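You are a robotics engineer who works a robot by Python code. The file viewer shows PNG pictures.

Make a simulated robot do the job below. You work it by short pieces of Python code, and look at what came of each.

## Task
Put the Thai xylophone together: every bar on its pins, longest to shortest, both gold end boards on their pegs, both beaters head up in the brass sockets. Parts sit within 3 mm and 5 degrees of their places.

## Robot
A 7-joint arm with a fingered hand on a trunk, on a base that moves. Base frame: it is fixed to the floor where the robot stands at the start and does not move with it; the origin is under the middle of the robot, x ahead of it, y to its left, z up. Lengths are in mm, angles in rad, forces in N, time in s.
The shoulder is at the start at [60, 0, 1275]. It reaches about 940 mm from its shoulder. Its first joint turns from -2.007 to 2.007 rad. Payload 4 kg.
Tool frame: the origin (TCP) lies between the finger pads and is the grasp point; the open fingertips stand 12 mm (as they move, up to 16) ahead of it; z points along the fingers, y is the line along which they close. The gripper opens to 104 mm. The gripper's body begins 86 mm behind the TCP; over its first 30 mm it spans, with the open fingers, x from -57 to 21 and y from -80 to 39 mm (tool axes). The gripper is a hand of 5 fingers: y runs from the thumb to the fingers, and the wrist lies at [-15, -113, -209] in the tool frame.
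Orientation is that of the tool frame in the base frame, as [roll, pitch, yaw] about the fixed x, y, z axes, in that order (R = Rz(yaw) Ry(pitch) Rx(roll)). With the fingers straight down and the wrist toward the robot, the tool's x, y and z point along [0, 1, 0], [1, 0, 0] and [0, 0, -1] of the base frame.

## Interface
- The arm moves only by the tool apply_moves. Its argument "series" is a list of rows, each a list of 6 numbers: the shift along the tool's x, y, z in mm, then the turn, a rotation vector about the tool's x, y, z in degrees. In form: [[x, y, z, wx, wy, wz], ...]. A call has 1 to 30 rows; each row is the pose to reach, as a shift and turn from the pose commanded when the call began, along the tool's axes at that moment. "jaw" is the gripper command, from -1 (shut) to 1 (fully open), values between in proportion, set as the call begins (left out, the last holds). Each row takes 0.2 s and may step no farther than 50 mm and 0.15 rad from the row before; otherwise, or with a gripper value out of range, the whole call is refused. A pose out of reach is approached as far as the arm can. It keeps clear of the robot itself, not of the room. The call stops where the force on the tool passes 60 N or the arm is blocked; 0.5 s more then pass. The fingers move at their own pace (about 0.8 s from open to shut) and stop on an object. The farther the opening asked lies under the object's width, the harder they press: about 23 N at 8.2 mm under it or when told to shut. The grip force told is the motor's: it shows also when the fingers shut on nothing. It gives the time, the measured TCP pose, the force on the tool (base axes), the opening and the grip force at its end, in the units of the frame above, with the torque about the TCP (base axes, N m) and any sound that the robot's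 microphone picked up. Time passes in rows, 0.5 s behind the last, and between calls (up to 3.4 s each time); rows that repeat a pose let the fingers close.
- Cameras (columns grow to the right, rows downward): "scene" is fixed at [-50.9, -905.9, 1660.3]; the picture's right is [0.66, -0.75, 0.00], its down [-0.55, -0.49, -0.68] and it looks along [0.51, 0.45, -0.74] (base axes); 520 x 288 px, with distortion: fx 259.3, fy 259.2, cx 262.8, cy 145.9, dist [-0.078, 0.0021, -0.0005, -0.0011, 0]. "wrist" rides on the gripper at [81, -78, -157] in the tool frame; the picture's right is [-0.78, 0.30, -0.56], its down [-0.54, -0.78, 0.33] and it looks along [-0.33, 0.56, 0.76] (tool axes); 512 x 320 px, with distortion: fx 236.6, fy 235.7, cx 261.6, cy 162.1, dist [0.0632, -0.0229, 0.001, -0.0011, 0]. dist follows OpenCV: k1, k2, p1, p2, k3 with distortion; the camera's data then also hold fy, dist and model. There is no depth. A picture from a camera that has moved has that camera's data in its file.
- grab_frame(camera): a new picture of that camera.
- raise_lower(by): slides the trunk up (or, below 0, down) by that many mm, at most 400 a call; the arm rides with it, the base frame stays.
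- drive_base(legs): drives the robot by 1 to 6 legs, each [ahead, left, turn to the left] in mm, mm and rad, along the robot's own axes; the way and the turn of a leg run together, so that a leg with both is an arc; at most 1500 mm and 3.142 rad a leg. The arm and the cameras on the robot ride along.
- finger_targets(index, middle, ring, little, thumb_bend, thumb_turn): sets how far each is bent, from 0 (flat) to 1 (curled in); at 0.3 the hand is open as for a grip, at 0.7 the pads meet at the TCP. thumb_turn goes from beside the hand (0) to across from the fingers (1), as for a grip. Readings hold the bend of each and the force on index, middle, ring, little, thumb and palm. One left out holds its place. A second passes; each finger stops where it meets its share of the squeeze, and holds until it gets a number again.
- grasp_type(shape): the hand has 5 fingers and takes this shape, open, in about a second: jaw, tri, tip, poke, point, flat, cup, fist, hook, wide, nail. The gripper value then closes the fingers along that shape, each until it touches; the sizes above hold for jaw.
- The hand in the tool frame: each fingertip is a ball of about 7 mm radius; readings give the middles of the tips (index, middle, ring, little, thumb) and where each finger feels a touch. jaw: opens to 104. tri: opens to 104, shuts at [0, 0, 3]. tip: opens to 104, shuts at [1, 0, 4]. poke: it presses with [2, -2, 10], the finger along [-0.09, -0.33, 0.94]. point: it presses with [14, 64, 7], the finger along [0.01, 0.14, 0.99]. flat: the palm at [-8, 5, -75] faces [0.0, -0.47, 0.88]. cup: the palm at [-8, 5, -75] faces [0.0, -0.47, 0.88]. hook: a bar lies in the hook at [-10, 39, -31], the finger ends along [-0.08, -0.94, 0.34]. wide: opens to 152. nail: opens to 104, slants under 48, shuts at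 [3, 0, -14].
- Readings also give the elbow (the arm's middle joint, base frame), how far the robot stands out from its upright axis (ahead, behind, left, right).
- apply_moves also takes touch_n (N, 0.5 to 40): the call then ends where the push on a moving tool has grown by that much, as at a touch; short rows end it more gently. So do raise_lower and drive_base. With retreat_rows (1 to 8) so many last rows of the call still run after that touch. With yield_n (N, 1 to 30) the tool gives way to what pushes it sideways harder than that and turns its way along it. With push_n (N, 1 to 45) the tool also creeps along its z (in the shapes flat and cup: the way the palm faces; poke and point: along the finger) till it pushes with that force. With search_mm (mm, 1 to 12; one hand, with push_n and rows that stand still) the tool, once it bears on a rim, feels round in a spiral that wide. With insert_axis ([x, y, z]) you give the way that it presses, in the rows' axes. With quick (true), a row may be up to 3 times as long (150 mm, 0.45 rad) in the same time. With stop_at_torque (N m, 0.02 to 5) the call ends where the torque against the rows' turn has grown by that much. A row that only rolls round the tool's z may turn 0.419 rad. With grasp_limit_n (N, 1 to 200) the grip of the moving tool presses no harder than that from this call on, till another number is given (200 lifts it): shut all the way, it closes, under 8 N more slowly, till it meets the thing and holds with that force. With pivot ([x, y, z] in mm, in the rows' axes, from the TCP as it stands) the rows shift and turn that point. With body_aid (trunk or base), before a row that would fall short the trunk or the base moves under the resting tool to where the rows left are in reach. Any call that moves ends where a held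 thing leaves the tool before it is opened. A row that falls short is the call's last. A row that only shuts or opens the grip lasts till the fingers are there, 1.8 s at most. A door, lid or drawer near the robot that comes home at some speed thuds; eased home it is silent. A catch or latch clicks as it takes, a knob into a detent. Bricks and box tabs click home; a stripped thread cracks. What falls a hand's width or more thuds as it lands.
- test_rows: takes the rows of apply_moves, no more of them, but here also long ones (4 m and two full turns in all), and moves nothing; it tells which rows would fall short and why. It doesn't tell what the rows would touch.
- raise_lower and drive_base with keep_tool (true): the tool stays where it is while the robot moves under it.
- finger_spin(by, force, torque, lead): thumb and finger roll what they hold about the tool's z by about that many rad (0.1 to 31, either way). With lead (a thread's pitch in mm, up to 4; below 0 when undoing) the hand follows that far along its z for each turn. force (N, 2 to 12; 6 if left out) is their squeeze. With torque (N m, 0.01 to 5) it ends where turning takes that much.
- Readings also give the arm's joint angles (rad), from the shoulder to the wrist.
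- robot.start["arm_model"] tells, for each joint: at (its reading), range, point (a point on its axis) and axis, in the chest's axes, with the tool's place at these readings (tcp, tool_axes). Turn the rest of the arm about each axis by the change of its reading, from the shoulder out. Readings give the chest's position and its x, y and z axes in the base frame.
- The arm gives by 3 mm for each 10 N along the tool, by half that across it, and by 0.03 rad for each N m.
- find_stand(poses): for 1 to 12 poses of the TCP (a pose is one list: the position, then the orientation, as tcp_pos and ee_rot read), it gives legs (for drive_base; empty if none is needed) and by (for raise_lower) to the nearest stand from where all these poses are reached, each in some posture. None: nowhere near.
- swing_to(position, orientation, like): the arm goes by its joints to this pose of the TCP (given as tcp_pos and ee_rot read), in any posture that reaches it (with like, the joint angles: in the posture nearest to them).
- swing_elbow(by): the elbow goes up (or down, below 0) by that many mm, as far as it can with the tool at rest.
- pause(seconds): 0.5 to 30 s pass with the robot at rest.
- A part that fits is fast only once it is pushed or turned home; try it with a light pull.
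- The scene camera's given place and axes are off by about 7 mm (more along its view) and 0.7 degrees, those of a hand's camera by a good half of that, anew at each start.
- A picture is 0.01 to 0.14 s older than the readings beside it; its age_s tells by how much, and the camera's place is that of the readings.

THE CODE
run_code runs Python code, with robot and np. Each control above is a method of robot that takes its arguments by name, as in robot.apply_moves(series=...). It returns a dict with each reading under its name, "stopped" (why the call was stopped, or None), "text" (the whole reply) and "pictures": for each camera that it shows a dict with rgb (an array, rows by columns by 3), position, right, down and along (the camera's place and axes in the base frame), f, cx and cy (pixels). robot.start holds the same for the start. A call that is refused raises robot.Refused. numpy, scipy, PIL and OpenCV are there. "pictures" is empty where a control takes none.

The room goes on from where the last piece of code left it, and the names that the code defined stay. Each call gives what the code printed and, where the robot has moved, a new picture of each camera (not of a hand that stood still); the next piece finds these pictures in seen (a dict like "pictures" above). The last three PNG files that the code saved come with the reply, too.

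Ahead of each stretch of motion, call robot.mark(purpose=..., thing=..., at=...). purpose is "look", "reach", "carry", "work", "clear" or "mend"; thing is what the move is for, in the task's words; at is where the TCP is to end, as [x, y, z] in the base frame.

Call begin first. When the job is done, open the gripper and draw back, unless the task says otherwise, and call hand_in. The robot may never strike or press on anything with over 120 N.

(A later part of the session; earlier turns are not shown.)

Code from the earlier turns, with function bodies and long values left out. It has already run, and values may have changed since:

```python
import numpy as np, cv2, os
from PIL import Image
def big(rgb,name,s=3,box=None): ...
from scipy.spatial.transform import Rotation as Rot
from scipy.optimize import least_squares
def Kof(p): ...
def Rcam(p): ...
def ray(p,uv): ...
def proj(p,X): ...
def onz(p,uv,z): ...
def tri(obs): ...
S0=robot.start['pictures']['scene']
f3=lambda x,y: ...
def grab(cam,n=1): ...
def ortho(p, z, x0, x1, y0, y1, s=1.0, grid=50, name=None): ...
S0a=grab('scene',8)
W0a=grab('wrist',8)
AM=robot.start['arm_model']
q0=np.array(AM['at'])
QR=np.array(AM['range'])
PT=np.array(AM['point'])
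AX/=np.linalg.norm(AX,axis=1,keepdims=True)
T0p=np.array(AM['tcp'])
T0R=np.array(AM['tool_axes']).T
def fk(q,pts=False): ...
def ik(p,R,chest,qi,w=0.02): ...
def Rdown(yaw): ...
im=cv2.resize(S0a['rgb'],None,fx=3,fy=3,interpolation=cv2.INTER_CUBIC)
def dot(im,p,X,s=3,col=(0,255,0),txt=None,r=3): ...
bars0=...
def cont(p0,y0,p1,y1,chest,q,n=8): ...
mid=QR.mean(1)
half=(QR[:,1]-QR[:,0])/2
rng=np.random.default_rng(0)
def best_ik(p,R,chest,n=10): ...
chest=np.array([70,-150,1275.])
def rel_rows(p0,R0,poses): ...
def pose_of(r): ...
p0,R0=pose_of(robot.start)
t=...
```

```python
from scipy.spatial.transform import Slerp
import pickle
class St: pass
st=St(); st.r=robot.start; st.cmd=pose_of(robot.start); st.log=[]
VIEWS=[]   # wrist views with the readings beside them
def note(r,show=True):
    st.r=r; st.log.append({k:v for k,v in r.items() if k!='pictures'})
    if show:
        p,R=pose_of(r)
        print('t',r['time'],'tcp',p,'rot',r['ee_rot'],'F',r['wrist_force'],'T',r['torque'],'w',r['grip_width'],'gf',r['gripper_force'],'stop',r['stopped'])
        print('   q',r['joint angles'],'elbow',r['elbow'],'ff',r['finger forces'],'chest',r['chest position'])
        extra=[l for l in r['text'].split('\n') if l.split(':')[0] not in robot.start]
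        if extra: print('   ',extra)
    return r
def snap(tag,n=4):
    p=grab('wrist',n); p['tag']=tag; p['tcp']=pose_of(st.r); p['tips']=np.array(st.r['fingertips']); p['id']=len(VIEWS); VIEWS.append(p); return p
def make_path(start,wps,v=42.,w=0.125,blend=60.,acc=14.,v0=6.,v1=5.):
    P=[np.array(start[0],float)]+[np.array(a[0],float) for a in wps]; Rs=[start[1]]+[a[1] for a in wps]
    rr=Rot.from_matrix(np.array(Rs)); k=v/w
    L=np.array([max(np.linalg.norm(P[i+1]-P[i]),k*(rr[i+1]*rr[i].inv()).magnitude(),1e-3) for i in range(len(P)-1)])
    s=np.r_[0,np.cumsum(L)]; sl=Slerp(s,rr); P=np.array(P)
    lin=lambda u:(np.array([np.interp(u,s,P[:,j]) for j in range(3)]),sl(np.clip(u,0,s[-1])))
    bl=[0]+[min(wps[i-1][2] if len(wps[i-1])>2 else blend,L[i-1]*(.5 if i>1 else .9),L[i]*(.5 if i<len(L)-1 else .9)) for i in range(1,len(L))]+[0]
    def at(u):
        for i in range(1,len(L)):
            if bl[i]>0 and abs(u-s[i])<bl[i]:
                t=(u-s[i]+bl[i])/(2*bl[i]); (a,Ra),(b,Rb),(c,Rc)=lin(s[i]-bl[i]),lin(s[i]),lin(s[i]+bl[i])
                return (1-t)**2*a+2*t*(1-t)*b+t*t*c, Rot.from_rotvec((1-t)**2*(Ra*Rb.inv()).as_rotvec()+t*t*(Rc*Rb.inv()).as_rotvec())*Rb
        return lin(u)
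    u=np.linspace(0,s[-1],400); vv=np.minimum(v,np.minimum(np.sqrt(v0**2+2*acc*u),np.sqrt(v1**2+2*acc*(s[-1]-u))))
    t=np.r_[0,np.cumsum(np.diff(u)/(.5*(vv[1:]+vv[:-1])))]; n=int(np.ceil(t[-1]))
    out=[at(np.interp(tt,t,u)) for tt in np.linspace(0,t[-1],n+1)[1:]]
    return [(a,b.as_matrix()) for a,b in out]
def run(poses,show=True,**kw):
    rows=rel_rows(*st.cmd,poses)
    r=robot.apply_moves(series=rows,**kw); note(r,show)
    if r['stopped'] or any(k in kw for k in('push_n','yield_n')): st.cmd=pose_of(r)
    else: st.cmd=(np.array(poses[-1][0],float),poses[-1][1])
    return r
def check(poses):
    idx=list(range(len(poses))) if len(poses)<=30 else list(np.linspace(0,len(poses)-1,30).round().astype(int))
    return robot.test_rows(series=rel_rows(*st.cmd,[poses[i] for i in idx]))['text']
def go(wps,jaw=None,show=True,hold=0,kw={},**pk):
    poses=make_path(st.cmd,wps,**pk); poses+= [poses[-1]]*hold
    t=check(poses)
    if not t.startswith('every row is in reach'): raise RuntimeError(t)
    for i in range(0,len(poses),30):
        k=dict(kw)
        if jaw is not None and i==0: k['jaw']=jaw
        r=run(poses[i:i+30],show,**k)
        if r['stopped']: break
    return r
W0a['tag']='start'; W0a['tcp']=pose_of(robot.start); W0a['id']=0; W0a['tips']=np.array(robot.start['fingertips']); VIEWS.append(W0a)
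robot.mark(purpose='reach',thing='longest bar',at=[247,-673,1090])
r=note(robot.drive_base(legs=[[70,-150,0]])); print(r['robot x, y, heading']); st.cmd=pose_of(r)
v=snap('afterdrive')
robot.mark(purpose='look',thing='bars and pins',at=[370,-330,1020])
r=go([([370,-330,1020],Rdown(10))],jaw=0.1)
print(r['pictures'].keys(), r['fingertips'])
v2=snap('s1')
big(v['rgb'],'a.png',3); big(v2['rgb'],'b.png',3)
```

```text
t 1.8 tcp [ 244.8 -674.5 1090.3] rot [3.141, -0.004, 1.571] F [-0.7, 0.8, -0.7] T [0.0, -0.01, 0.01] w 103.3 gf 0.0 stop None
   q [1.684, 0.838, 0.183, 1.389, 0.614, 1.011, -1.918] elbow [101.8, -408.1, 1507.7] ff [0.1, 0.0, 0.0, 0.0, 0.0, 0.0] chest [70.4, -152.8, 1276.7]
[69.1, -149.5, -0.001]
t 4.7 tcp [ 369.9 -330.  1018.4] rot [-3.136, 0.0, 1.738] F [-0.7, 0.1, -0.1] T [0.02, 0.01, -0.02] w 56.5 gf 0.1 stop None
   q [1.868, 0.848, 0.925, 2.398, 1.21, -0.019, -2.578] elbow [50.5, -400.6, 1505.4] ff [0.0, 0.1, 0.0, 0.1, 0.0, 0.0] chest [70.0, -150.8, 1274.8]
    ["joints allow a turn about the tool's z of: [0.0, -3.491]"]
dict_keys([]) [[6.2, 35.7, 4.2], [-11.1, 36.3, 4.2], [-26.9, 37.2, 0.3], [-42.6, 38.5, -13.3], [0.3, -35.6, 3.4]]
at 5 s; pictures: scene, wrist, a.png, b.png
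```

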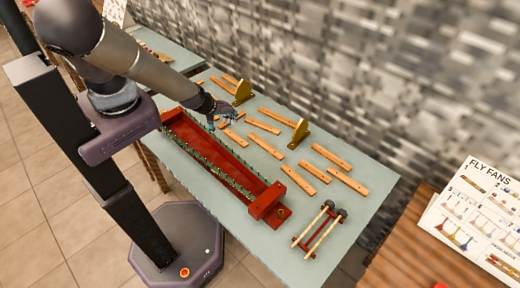

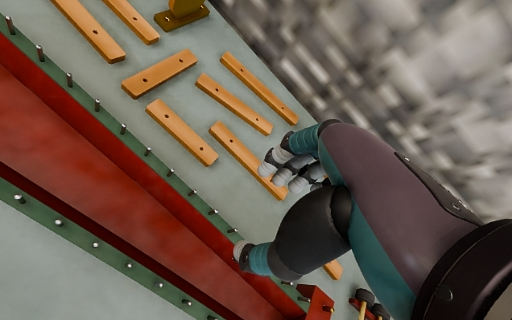

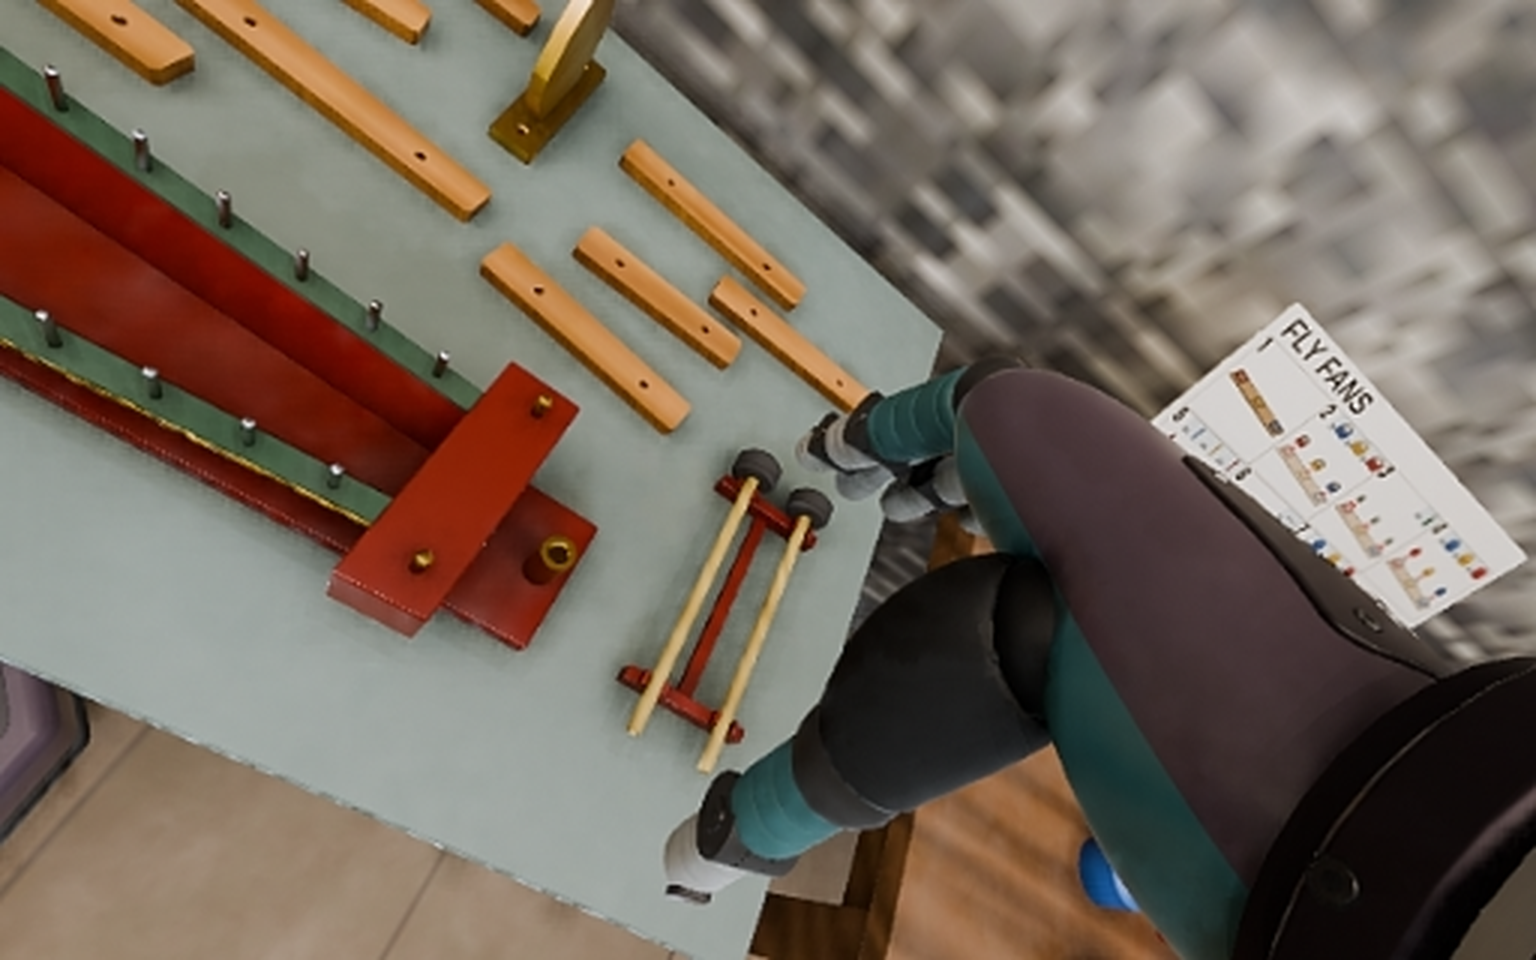

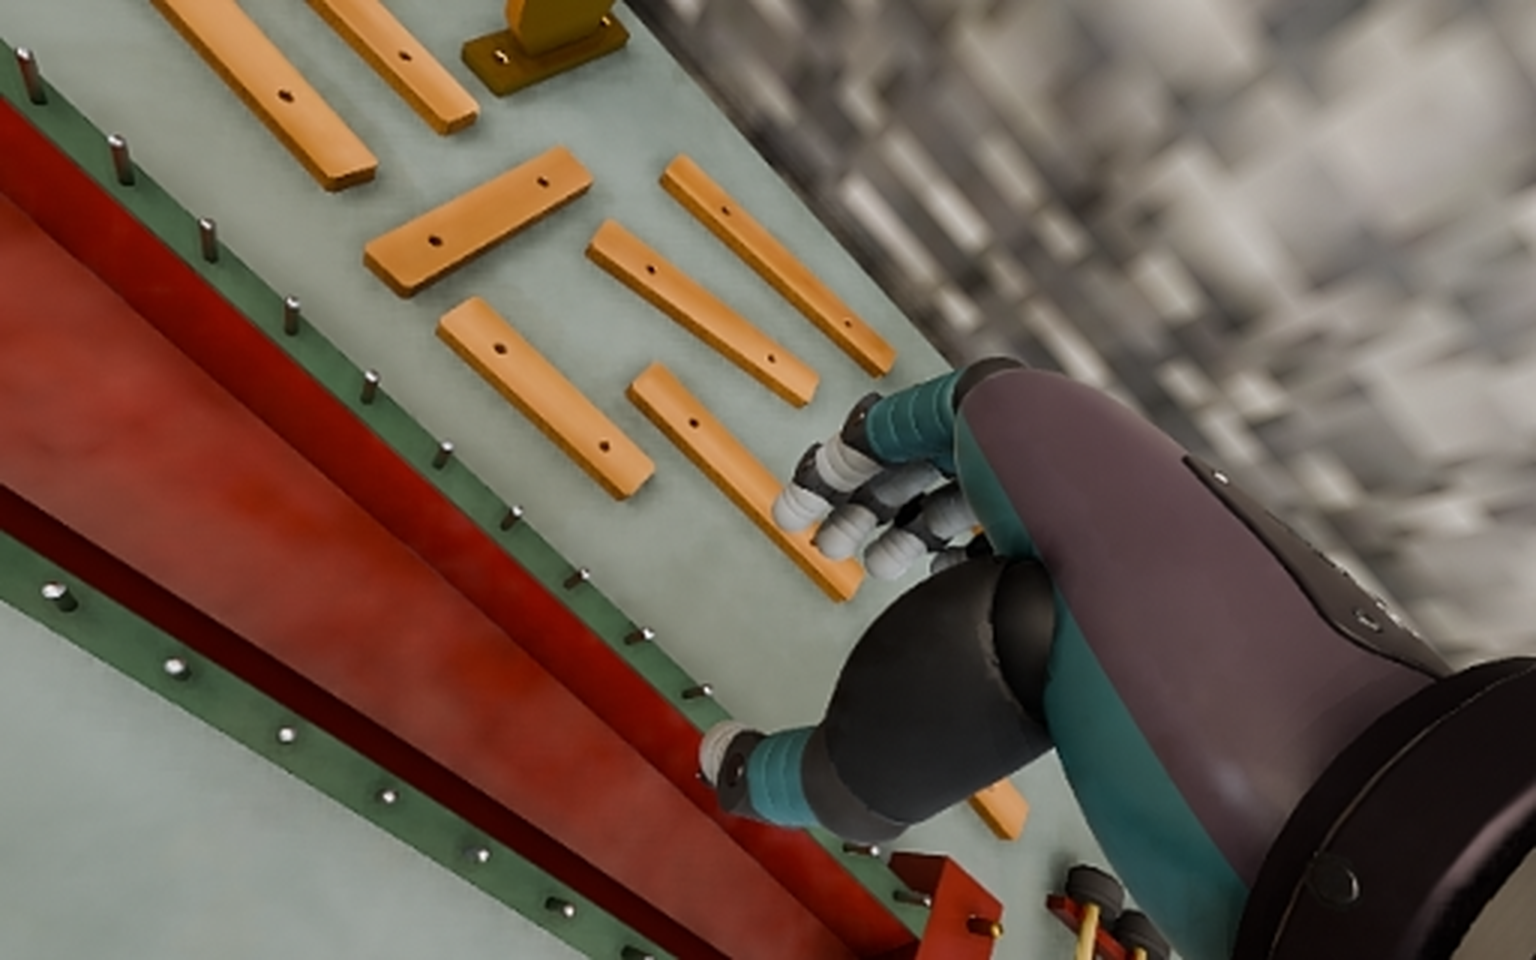

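```python
S1=grab('scene',6)
robot.mark(purpose='look',thing='bars and pins',at=[370,-70,1020])
r=go([([370,-70,1020],Rdown(10))])
v2=snap('s2'); big(v2['rgb'],'a.png',3)
robot.mark(purpose='look',thing='long bars at the left end',at=[400,160,1020])
r=go([([400,160,1020],Rdown(10))])
v3=snap('s3'); big(v3['rgb'],'b.png',3)
S2=grab('scene',6); big(S2['rgb'],'c.png',4,(100,30,420,240))
```

```text
Traceback (most recent call last):
  File "code8", line 4, in <module>
    r=go([([370,-70,1020],Rdown(10))])
  File "code7", line 47, in go
    if not t.startswith('every row is in reach'): raise RuntimeError(t)
                                                  ^^^^^^^^^^^^^^^^^^^^^
RuntimeError: would fall short: row 5, 6, 7, 8, 9 (row 5: joint 4 at its end (1 is at the shoulder); short by 25.0 mm and 0.0 rad; the last pose is in reach with the trunk moved by -150.0 mm; with body_aid the robot looks for a place from which the rows are in reach)
fingertips at the last pose, as now bent (base frame): [[405.0, -56.0, 1015.0], [408.0, -73.0, 1015.0], [411.0, -88.0, 1019.0], [415.0, -104.0, 1032.0], [335.0, -74.0, 1016.0]]
at 5 s; pictures: scene, wrist
```

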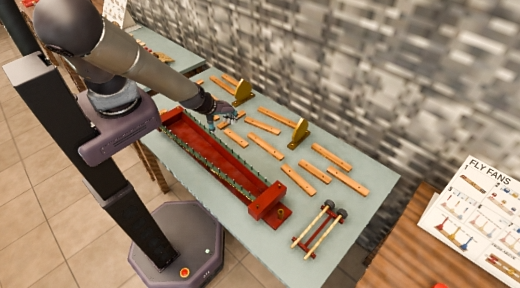

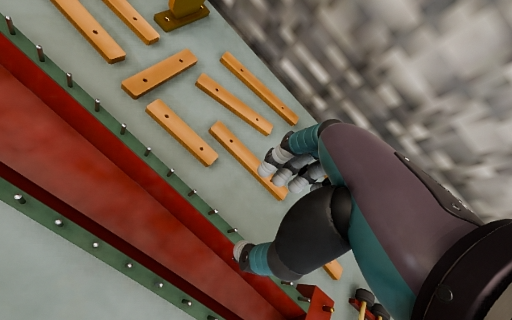

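```python
robot.mark(purpose='look',thing='bars and pins',at=[440,-60,980])
r=go([([440,-60,980],Rdown(25))])
v2=snap('s2'); big(v2['rgb'],'a.png',3)
robot.mark(purpose='look',thing='long bars at the left end',at=[440,190,990])
r=go([([440,190,990],Rdown(15))])
v3=snap('s3'); big(v3['rgb'],'b.png',3)
S2=grab('scene',6); big(S2['rgb'],'c.png',4,(100,30,420,240))
```

```text
t 7.5 tcp [441.4 -58.1 978.7] rot [-3.136, 0.001, 2.008] F [-0.6, 1.1, 0.9] T [0.0, -0.04, 0.0] w 56.5 gf 0.0 stop None
   q [1.091, 1.646, 1.187, 2.459, 0.625, -1.08, -1.962] elbow [290.7, -462.3, 1248.9] ff [0.0, 0.0, 0.0, 0.0, 0.1, 0.0] chest [70.7, -150.0, 1276.7]
    ["joints allow a turn about the tool's z of: [0.698, -0.698]"]
t 10.4 tcp [440.  191.6 987.5] rot [-3.141, 0.004, 1.834] F [0.1, -0.6, 0.4] T [-0.01, -0.02, 0.01] w 56.5 gf 0.1 stop None
   q [0.075, 1.847, 1.489, 2.032, 0.642, -1.691, -1.501] elbow [462.4, -178.2, 1177.9] ff [0.1, 0.0, 0.0, 0.0, 0.1, 0.0] chest [71.7, -147.8, 1275.2]
    ["joints allow a turn about the tool's z of: [4.887, -1.222]"]
at 10 s; pictures: scene, wrist, a.png, b.png, c.png
```

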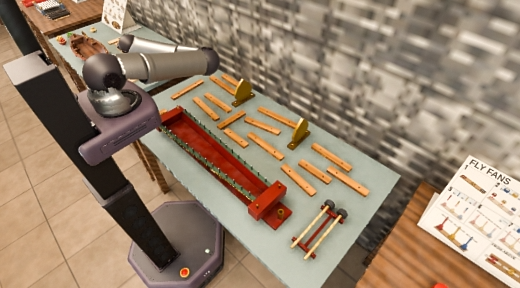

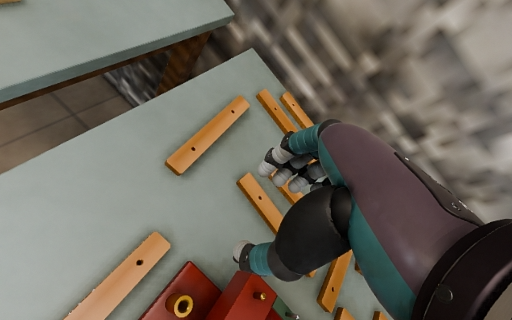

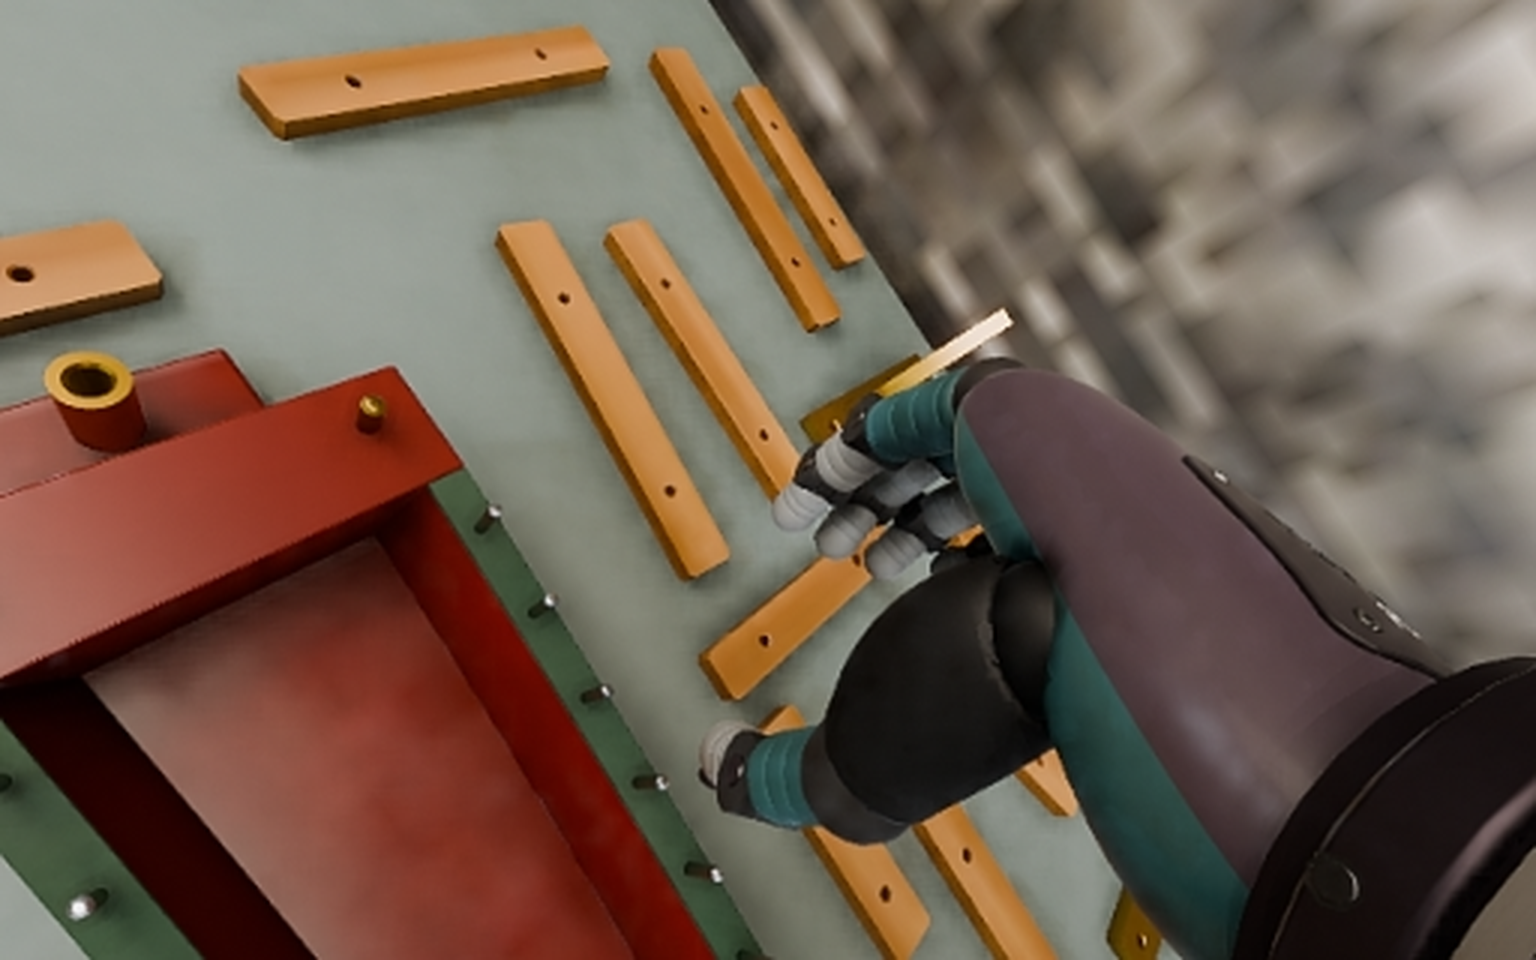

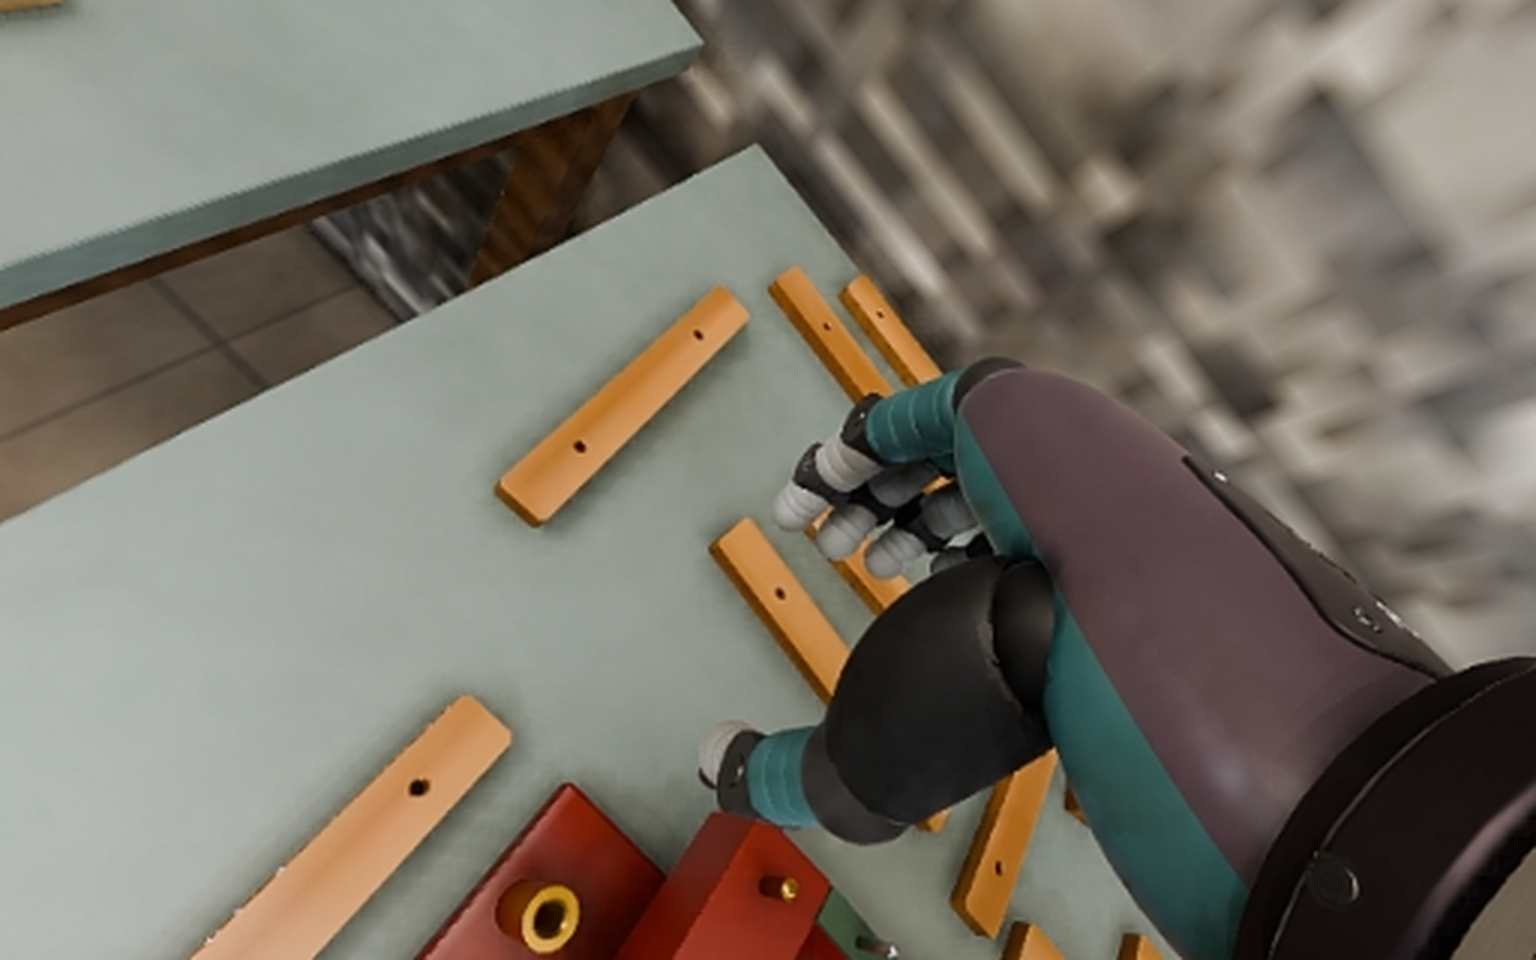

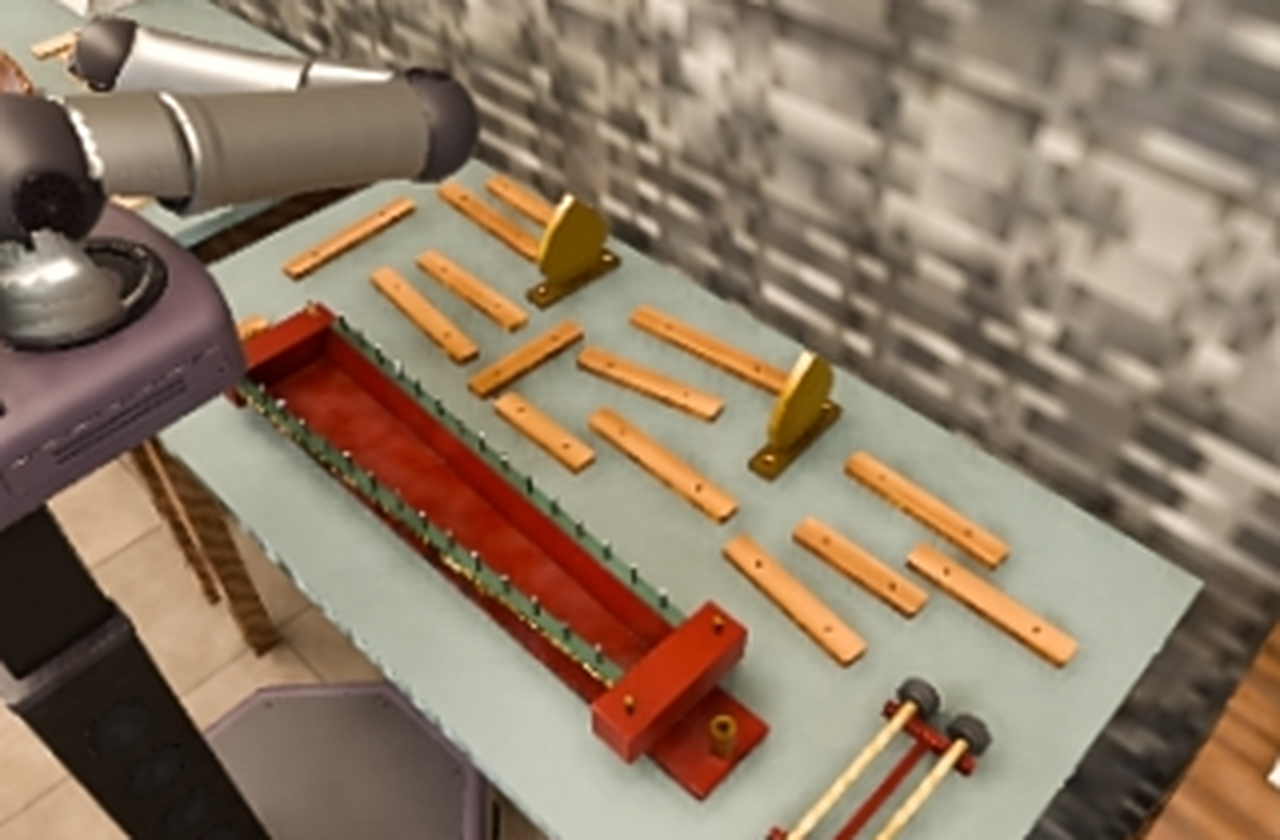

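```python
for v in VIEWS:
    p,R=v['tcp']; print(v['tag'],R.T@(v['position']-p),Rot.from_matrix(R.T@Rcam(v)).as_rotvec()*1000)
def dark_c(p,uv,r=3.0,it=4):
    img=p['rgb'][:,:,0].astype(np.float32); uv=np.array(uv,float)
    for _ in range(it):
        n=int(r*4*2)+1; pa=cv2.getRectSubPix(img,(int(2*r+5),int(2*r+5)),tuple(map(float,uv))); h=pa.shape[0]; yy,xx=np.mgrid[:h,:h]-(h-1)/2; d=np.hypot(xx,yy)
        bg=np.percentile(pa[(d>r-.5)&(d<r+1)],35); w=np.clip(bg*0.92-pa,0,None)*(d<=r)
        if w.sum()<=0: return None
        uv=uv+[(w*xx).sum()/w.sum(),(w*yy).sum()/w.sum()]
    return uv
seeds={0:dict(b10a=(307,45),b10b=(422,135),b9a=(507,128),b9b=(634,236),b8b=(580,86),b7b=(656,65),b11a=(814,243),b11b=(881,316),b13a=(783,313),b13b=(851,375),b14a=(727,346)),
1:dict(b10b=(120,20),b9a=(250,21),b9b=(419,155),b11a=(672,182),b11b=(766,267),b13a=(620,263),b13b=(706,328),b14a=(538,290),b14b=(644,383),b12a=(753,311),b12b=(838,383)),
2:dict(b5b=(286,95),b4b=(405,56),b6a=(435,240),b6b=(543,182),b10a=(500,348),b10b=(604,446),b9a=(693,422),b8a=(651,269),b8b=(771,358),b7a=(726,210),b7b=(848,323)),
3:dict(b3a=(352,80),b3b=(541,54),b2a=(704,108),b2b=(795,261),b1a=(773,125),b1b=(832,221),b5a=(564,298),b5b=(670,490),b4a=(666,283),b4b=(764,434),b6a=(765,639),b15b=(20,273),b10b=(885,893),b9a=(966,855)),
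4:dict(b3a=(580,446),b3b=(698,334),b2a=(827,326),b1a=(880,314),b5a=(780,593),b15b=(418,787),b6a=(998,868))}
OBS=[] # (view, name, uv, sigma)
for i,d in seeds.items():
    for k,s in d.items():
        u=f3(*s); X=onz(VIEWS[i],u,778)[0]; dist=np.linalg.norm(X-VIEWS[i]['position'])
        c=dark_c(VIEWS[i],u,max(2.2,237*3.3/dist*1.35+1)); OBS.append((i,k,c,.2))
        if np.linalg.norm(c-u)>.6: print('moved',i,k,c-u)
pins={0:dict(f15=(710,420),f14=(664,381),f13=(615,342),f12=(562,300),f11=(506,255),f10=(447,207),f9=(383,157),f8=(316,101),f7=(245,44),n15=(658,517),n14=(601,481),n13=(540,443),n12=(474,403),n11=(402,361),n10=(324,315),n9=(239,265),n8=(147,209),n7=(47,150)),
1:dict(f15=(444,355),f14=(375,305),f13=(302,254),f12=(223,196),f11=(139,135),f10=(50,70),n15=(336,468),n14=(248,423),n13=(149,372),n12=(42,315))}
for k in pins[1]: print(k,*tri([(VIEWS[i],f3(*pins[i][k])) for i in(0,1)]))
for nm in sorted(set(o[1] for o in OBS)):
    ob=[(VIEWS[o[0]],o[2]) for o in OBS if o[1]==nm]
    if len(ob)>1: X,e=tri(ob); print(nm,X,np.array(e))
for i in(2,3,4):
    print(i,[ (s,onz(VIEWS[i],f3(*s),853)[0][:2]) for s in {2:[(25,55),(117,141),(207,225),(292,302),(371,376),(447,448),(517,512),(584,574),(647,633),(706,690),(875,850),(927,900),(52,592),(175,666),(287,735),(390,797),(483,856),(569,909)],3:[(495,512),(549,600),(605,691),(660,783),(715,875),(80,908)],4:[(891,949)]}[i]])
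```

```text
start [  80.53  -78.59 -157.69] [-674.55  672.   2507.04]
afterdrive [  80.94  -77.89 -156.42] [-673.42  669.96 2507.22]
s1 [  80.51  -76.54 -157.47] [-673.1   671.23 2507.39]
s2 [  79.13  -78.17 -155.64] [-671.39  671.04 2507.67]
s3 [  80.58  -77.01 -156.48] [-674.39  671.25 2509.28]
moved 0 b11b [-2.37  1.46]
moved 0 b13a [-0.09  2.24]
moved 3 b6a [-0.42  0.52]
f15 [ 389.63 -539.74  862.97] [np.float64(0.1967551359935552), np.float64(0.24415535627590543)]
f14 [ 392.61 -499.66  864.86] [np.float64(0.4156782852589068), np.float64(0.5218055332781673)]
f13 [ 395.74 -460.46  864.55] [np.float64(0.5841442859028624), np.float64(0.741674120140638)]
f12 [ 399.7  -420.25  864.08] [np.float64(0.43412789071317265), np.float64(0.5575500055524522)]
f11 [ 403.63 -380.15  863.63] [np.float64(0.46285886431095496), np.float64(0.6006333890463479)]
f10 [ 406.77 -340.59  864.57] [np.float64(0.5033888592693431), np.float64(0.6577824301613722)]
n15 [ 303.35 -536.6   865.92] [np.float64(0.08287493597785994), np.float64(0.106179451586838)]
n14 [ 304.18 -496.69  863.89] [np.float64(0.5253236105021329), np.float64(0.6801902222452221)]
n13 [ 303.74 -456.41  864.63] [np.float64(0.7630213825199832), np.float64(1.0004668845854559)]
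n12 [ 303.54 -416.27  864.94] [np.float64(0.7141063009583707), np.float64(0.9468026142670536)]
b10a [ 529.38 -186.36  770.83] [0.12 0.13]
b10b [ 525.03 -271.41  769.72] [0.35 1.17 0.18 0.96]
b11a [ 731.74 -579.74  771.3 ] [0.47 0.54]
b11b [ 787.46 -709.59  708.88] [1.54 1.72]
b13a [ 608.23 -583.48  773.5 ] [0.36 0.41]
b13b [ 605.88 -672.05  773.41] [0.32 0.37]
b14a [ 536.07 -547.42  772.01] [0.46 0.54]
b15b [384.51 205.36 768.76] [0.49 0.42]
b1a [859.01 190.96 771.08] [0.03 0.03]
b2a [795.31 217.01 770.5 ] [0.07 0.07]
b3a [559.65 272.11 769.07] [0.11 0.1 ]
b3b [687.99 277.1  769.22] [0.05 0.05]
b4b [653.17 -14.28 769.04] [0.52 0.5 ]
b5a [586.01 120.08 771.17] [0.12 0.11]
b5b [566.88  -9.8  769.25] [0.55 0.53]
b6a [ 558.07 -115.93  771.2 ] [0.45 0.28 0.22]
b7b [ 786.93 -357.55  768.66] [0.25 0.28]
b8b [ 687.55 -321.77  769.49] [0.07 0.08]
b9a [ 586.91 -306.38  770.1 ] [0.38 1.12 0.3  0.74]
b9b [ 576.95 -430.51  771.5 ] [0.62 0.74]
2 [((25, 55), array([441.39, -13.45])), ((117, 141), array([437.75, -54.2 ])), ((207, 225), array([433.79, -95.66])), ((292, 302), array([ 430.52, -136.33])), ((371, 376), array([ 426.41, -177.4 ])), ((447, 448), array([ 421.99, -219.74])), ((517, 512), array([ 418.68, -260.46])), ((584, 574), array([ 415.22, -301.98])), ((647, 633), array([ 411.69, -343.3 ])), ((706, 690), array([ 407.73, -384.27])), ((875, 850), array([ 397.74, -509.93])), ((927, 900), array([ 394.34, -551.46])), ((52, 592), array([ 301.61, -173.14])), ((175, 666), array([ 302.22, -214.47])), ((287, 735), array([ 302.42, -256.16])), ((390, 797), array([ 303.17, -297.75])), ((483, 856), array([ 303.37, -339.31])), ((569, 909), array([ 304.26, -380.41]))]
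3 [((495, 512), array([444.87,  19.43])), ((549, 600), array([440.94, -20.97])), ((605, 691), array([437.16, -62.97])), ((660, 783), array([ 433.12, -104.94])), ((715, 875), array([ 429.33, -146.59])), ((80, 908), array([299.34, -15.91]))]
4 [((891, 949), array([443.69,   8.98]))]
at 10 s; pictures: none, as the robot has not moved
```

```python
def crop(p,uv,h=14,s=12,interp=cv2.INTER_CUBIC):
    M=np.array([[1/s,0,uv[0]-h+.5/s],[0,1/s,uv[1]-h+.5/s]],float)
    return cv2.warpAffine(p['rgb'],M,(2*h*s,2*h*s),flags=interp|cv2.WARP_INVERSE_MAP)
def sheet(ims,name,cols=4):
    h=max(i.shape[0] for i in ims);w=max(i.shape[1] for i in ims); rows=(len(ims)+cols-1)//cols
    S=np.zeros((rows*(h+3),cols*(w+3),3),np.uint8)
    for k,i in enumerate(ims): S[(k//cols)*(h+3):(k//cols)*(h+3)+i.shape[0],(k%cols)*(w+3):(k%cols)*(w+3)+i.shape[1]]=i
    Image.fromarray(S).save(name)
L=[(2,(32,78)),(2,(121,160)),(2,(58,596)),(2,(287,735)),(3,(88,903)),(3,(488,520)),(1,(140,150)),(1,(46,328)),(3,(20,273)),(4,(418,787)),(3,(370,412)),(4,(780,888)),(3,(90,385)),(4,(550,918)),(2,(502,57)),(1,(523,130))]
sheet([crop(VIEWS[i],f3(*s),15,12) for i,s in L],'a.png')
sheet([crop(VIEWS[3],f3(120,260),25,12),crop(VIEWS[3],f3(275,100),25,12),crop(VIEWS[2],f3(345,170),25,12),crop(VIEWS[4],f3(520,500),25,12)],'b.png',2)
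```

```text
at 10 s; pictures: a.png, b.png
```

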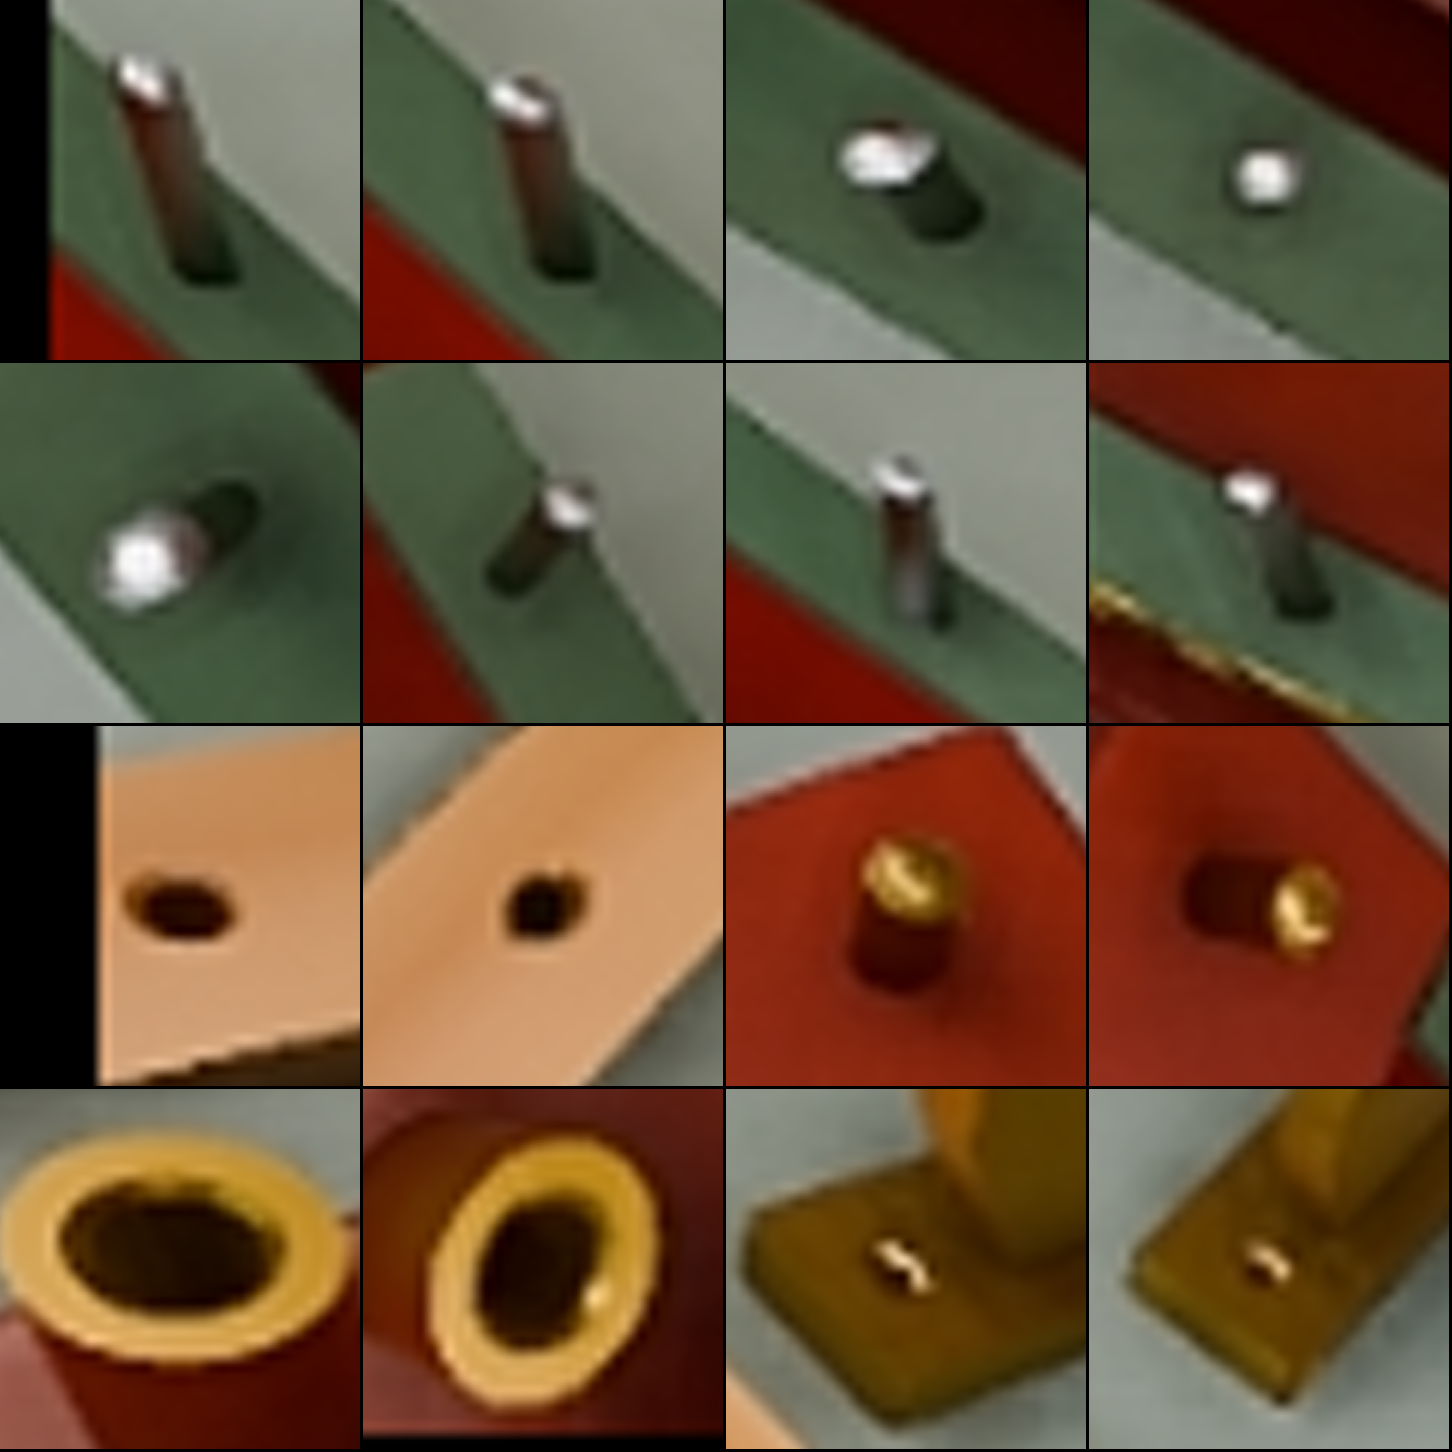

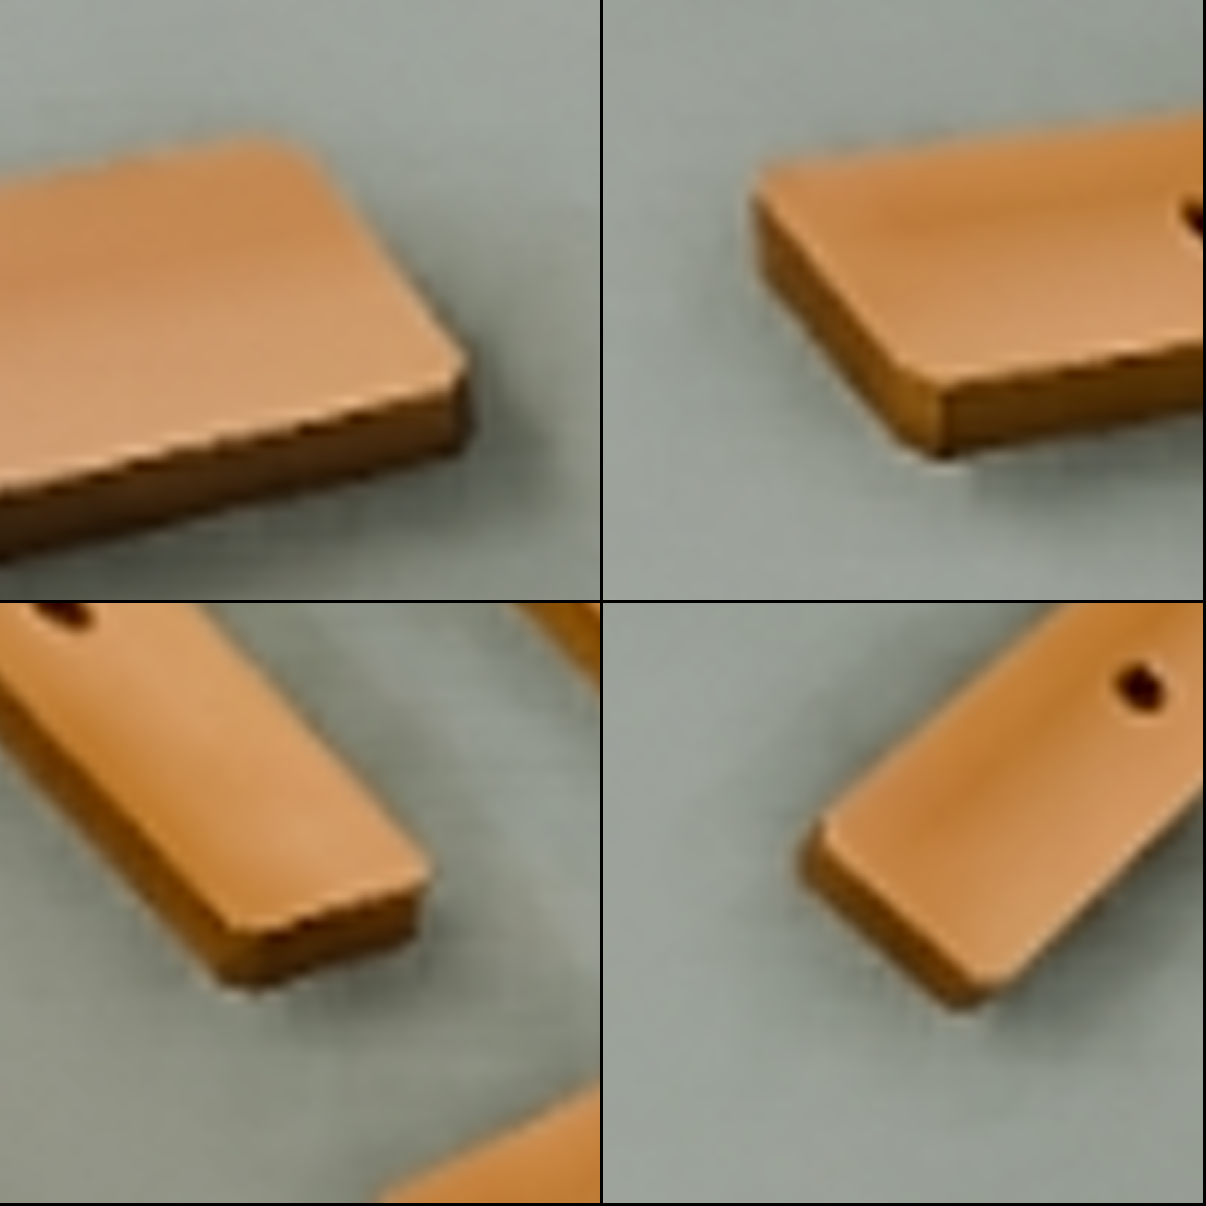

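```python
OBS=[o for o in OBS if not (o[0]==0 and o[1] in('b11b','b13a'))]
pins[2]=dict(zip('f2 f3 f4 f5 f6 f7 f8 f9 f10 f11 f14 f15 n6 n7 n8 n9 n10 n11'.split(),[(25,55),(117,141),(207,225),(292,302),(371,376),(447,448),(517,512),(584,574),(647,633),(706,690),(875,850),(927,900),(52,592),(175,666),(287,735),(390,797),(483,856),(569,909)]))
pins[3]=dict(zip('f1 f2 f3 f4 f5 n2'.split(),[(495,512),(549,600),(605,691),(660,783),(715,875),(80,908)]))
pins[4]=dict(f1=(891,949))
for i,d in pins.items():
    for k,s in d.items(): OBS.append((i,k,f3(*s),.5))
MT=np.mean([v['tcp'][1].T@(v['position']-v['tcp'][0]) for v in VIEWS],0); MT=(MT+np.array([81,-78,-157]))/2
MR=Rot.from_matrix([v['tcp'][1].T@Rcam(v) for v in VIEWS]).mean().as_matrix()
def tool_est(v):
    p,R=v['tcp']; R2=Rcam(v)@MR.T; Rm=Rot.from_matrix([R,R2]).mean().as_matrix()
    p2=v['position']-Rm@MT
    return (p+p2)/2,Rm
def pin_xyz(fr,name):
    cx,cy,yaw,zt,pitch,g1,dg=fr; i=int(name[1:])-1; sg=1 if name[0]=='f' else -1
    ex=np.array([np.cos(yaw),np.sin(yaw),0]); ey=np.array([-np.sin(yaw),np.cos(yaw),0])
    return np.array([cx,cy,zt])-ey*pitch*i+ex*sg*(g1-dg*i)/2
def cam_from(v,pt,Rt,mount):
    Rc=Rt@Rot.from_rotvec(mount[3:]).as_matrix()@MR
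    c={k:v[k] for k in('f','fy','cx','cy','dist','rgb')}; c.update(position=pt+Rt@(MT+mount[:3]),right=Rc[:,0],down=Rc[:,1],along=Rc[:,2],tool=(pt,Rt)); return c
BA=dict(mount=np.zeros(6),fr=np.array([371,20,-0.045,864,40,140,3.9]),zh=770.,pts={},dv={})
def cam(i,ba=None):
    ba=ba or BA; v=VIEWS[i]
    if 'te' not in v: v['te']=tool_est(v)
    p,R=v['te']; d=ba['dv'].get(i,np.zeros(6))
    return cam_from(v,p+d[:3],Rot.from_rotvec(d[3:]).as_matrix()@R,ba['mount'])
ispin=lambda n:n[0] in 'fn' and n[1:].isdigit()
def bundle(verbose=True):
    vs=sorted(set(o[0] for o in OBS)); names=sorted(set(o[1] for o in OBS if not ispin(o[1])))
    for n in names:
        if n not in BA['pts']:
            ob=[(cam(o[0]),o[2]) for o in OBS if o[1]==n]
            BA['pts'][n]=onz(*ob[0],BA['zh'])[0] if (n[0]=='b' or len(ob)<2) else tri(ob)[0]
    x0=np.r_[BA['mount'],BA['fr'],BA['zh'],np.concatenate([BA['dv'].get(i,np.zeros(6)) for i in vs]),np.concatenate([BA['pts'][n] for n in names])]
    byv={i:[o for o in OBS if o[0]==i] for i in vs}
    def un(x):
        b=dict(mount=x[:6],fr=x[6:13],zh=x[13],dv={i:x[14+6*k:20+6*k] for k,i in enumerate(vs)}); o=14+6*len(vs)
        b['pts']={n:x[o+3*k:o+3*k+3] for k,n in enumerate(names)}; return b
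    def vres(b,i):
        X=np.array([pin_xyz(b['fr'],o[1]) if ispin(o[1]) else b['pts'][o[1]] for o in byv[i]])
        return proj(cam(i,b),X)-np.array([o[2] for o in byv[i]])
    def f(x):
        b=un(x); r=[b['mount']/[4,4,4,.007,.007,.007]]
        for i in vs:
            r.append((vres(b,i)/np.array([o[3] for o in byv[i]])[:,None]).ravel()); r.append(b['dv'][i]/[.45,.45,.45,.001,.001,.001])
        r.append([(b['pts'][n][2]-b['zh'])/.05 if n[0]=='b' else (b['pts'][n][2]-BA['pts'][n][2])/100 for n in names])
        return np.concatenate(r)
    s=least_squares(f,x0,loss='soft_l1',f_scale=2,x_scale='jac',max_nfev=30); b=un(s.x)
    BA['mount']=b['mount'];BA['fr']=b['fr'];BA['zh']=b['zh'];BA['dv'].update(b['dv']);BA['pts'].update(b['pts'])
    sd=np.sqrt(np.diag(np.linalg.pinv(s.jac.T@s.jac)))
    if verbose:
        print('mount',b['mount']*[1,1,1,1e3,1e3,1e3],'sd',sd[:6]*[1,1,1,1e3,1e3,1e3]); print('frame',b['fr']*[1,1,57.296,1,1,1,1],'sd',sd[6:13]*[1,1,57.3,1,1,1,1],'zh',round(b['zh'],2),round(sd[13],2))
        for i in vs[-8:]:
            e=np.linalg.norm(vres(b,i),axis=1); print(' view',i,VIEWS[i]['tag'],'n',len(e),'rms',e.mean().round(2),'worst',byv[i][e.argmax()][1],e.max().round(2),b['dv'][i]*[1,1,1,1e3,1e3,1e3])
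bundle()
print('slots',BA['fr'][5]-BA['fr'][6]*np.arange(15))
for k in range(1,16):
    if f'b{k}a' in BA['pts'] and f'b{k}b' in BA['pts']:
        a,b=BA['pts'][f'b{k}a'],BA['pts'][f'b{k}b']; d=np.linalg.norm(a-b); print(k,(a+b)/2,round(d,1),'slot',round((BA['fr'][5]-d)/BA['fr'][6]+1,2))
```

```text
mount [ 0.99  0.57  0.04  0.06  4.84 -0.95] sd [2.13 2.14 4.   1.64 1.06 1.31]
frame [369.47  24.    -2.3  864.56  39.96 140.13   3.97] sd [2.19 2.15 0.08 4.02 0.06 0.4  0.05] zh 770.37 4.04
 view 0 start n 27 rms 0.22 worst n15 0.62 [-0.52 -0.31 -0.09 -0.82  0.76  0.42]
 view 1 afterdrive n 21 rms 0.16 worst f10 0.54 [ 0.16  0.2  -0.04  0.31 -0.54  0.05]
 view 2 s1 n 29 rms 0.26 worst f7 0.67 [ 0.49  0.23  0.3   0.33 -0.78 -0.74]
 view 3 s2 n 20 rms 0.17 worst f2 0.58 [-0.27 -0.07 -0.32 -0.02  0.96  0.27]
 view 4 s3 n 8 rms 0.12 worst f1 0.44 [ 0.12 -0.05  0.16  0.04 -0.2  -0.02]
slots [140.13 136.15 132.18 128.2  124.23 120.26 116.28 112.31 108.33 104.36 100.39  96.41  92.44  88.46  84.49]
1 [854.61 148.82 770.37] 92.3 slot 13.04
2 [788.1  153.08 770.37] 135.8 slot 2.09
3 [622.27 277.76 770.37] 128.1 slot 4.02
4 [655.27  48.86 770.37] 120.3 slot 5.98
5 [575.8   58.5  770.37] 131.7 slot 3.13
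6 [ 606.42 -115.37  770.37] 97.0 slot 11.86
7 [ 777.77 -283.76  770.37] 140.7 slot 0.86
8 [ 675.76 -263.    770.37] 112.5 slot 7.96
9 [ 582.51 -364.6   770.37] 124.1 slot 5.04
10 [ 527.17 -225.22  770.37] 85.1 slot 14.84
11 [ 728.96 -634.    770.37] 116.4 slot 6.96
12 [ 660.95 -755.95  770.37] 109.7 slot 8.67
13 [ 610.01 -624.34  770.37] 89.1 slot 13.84
14 [ 528.62 -595.36  770.37] 104.8 slot 9.89
at 10 s; pictures: none, as the robot has not moved
```

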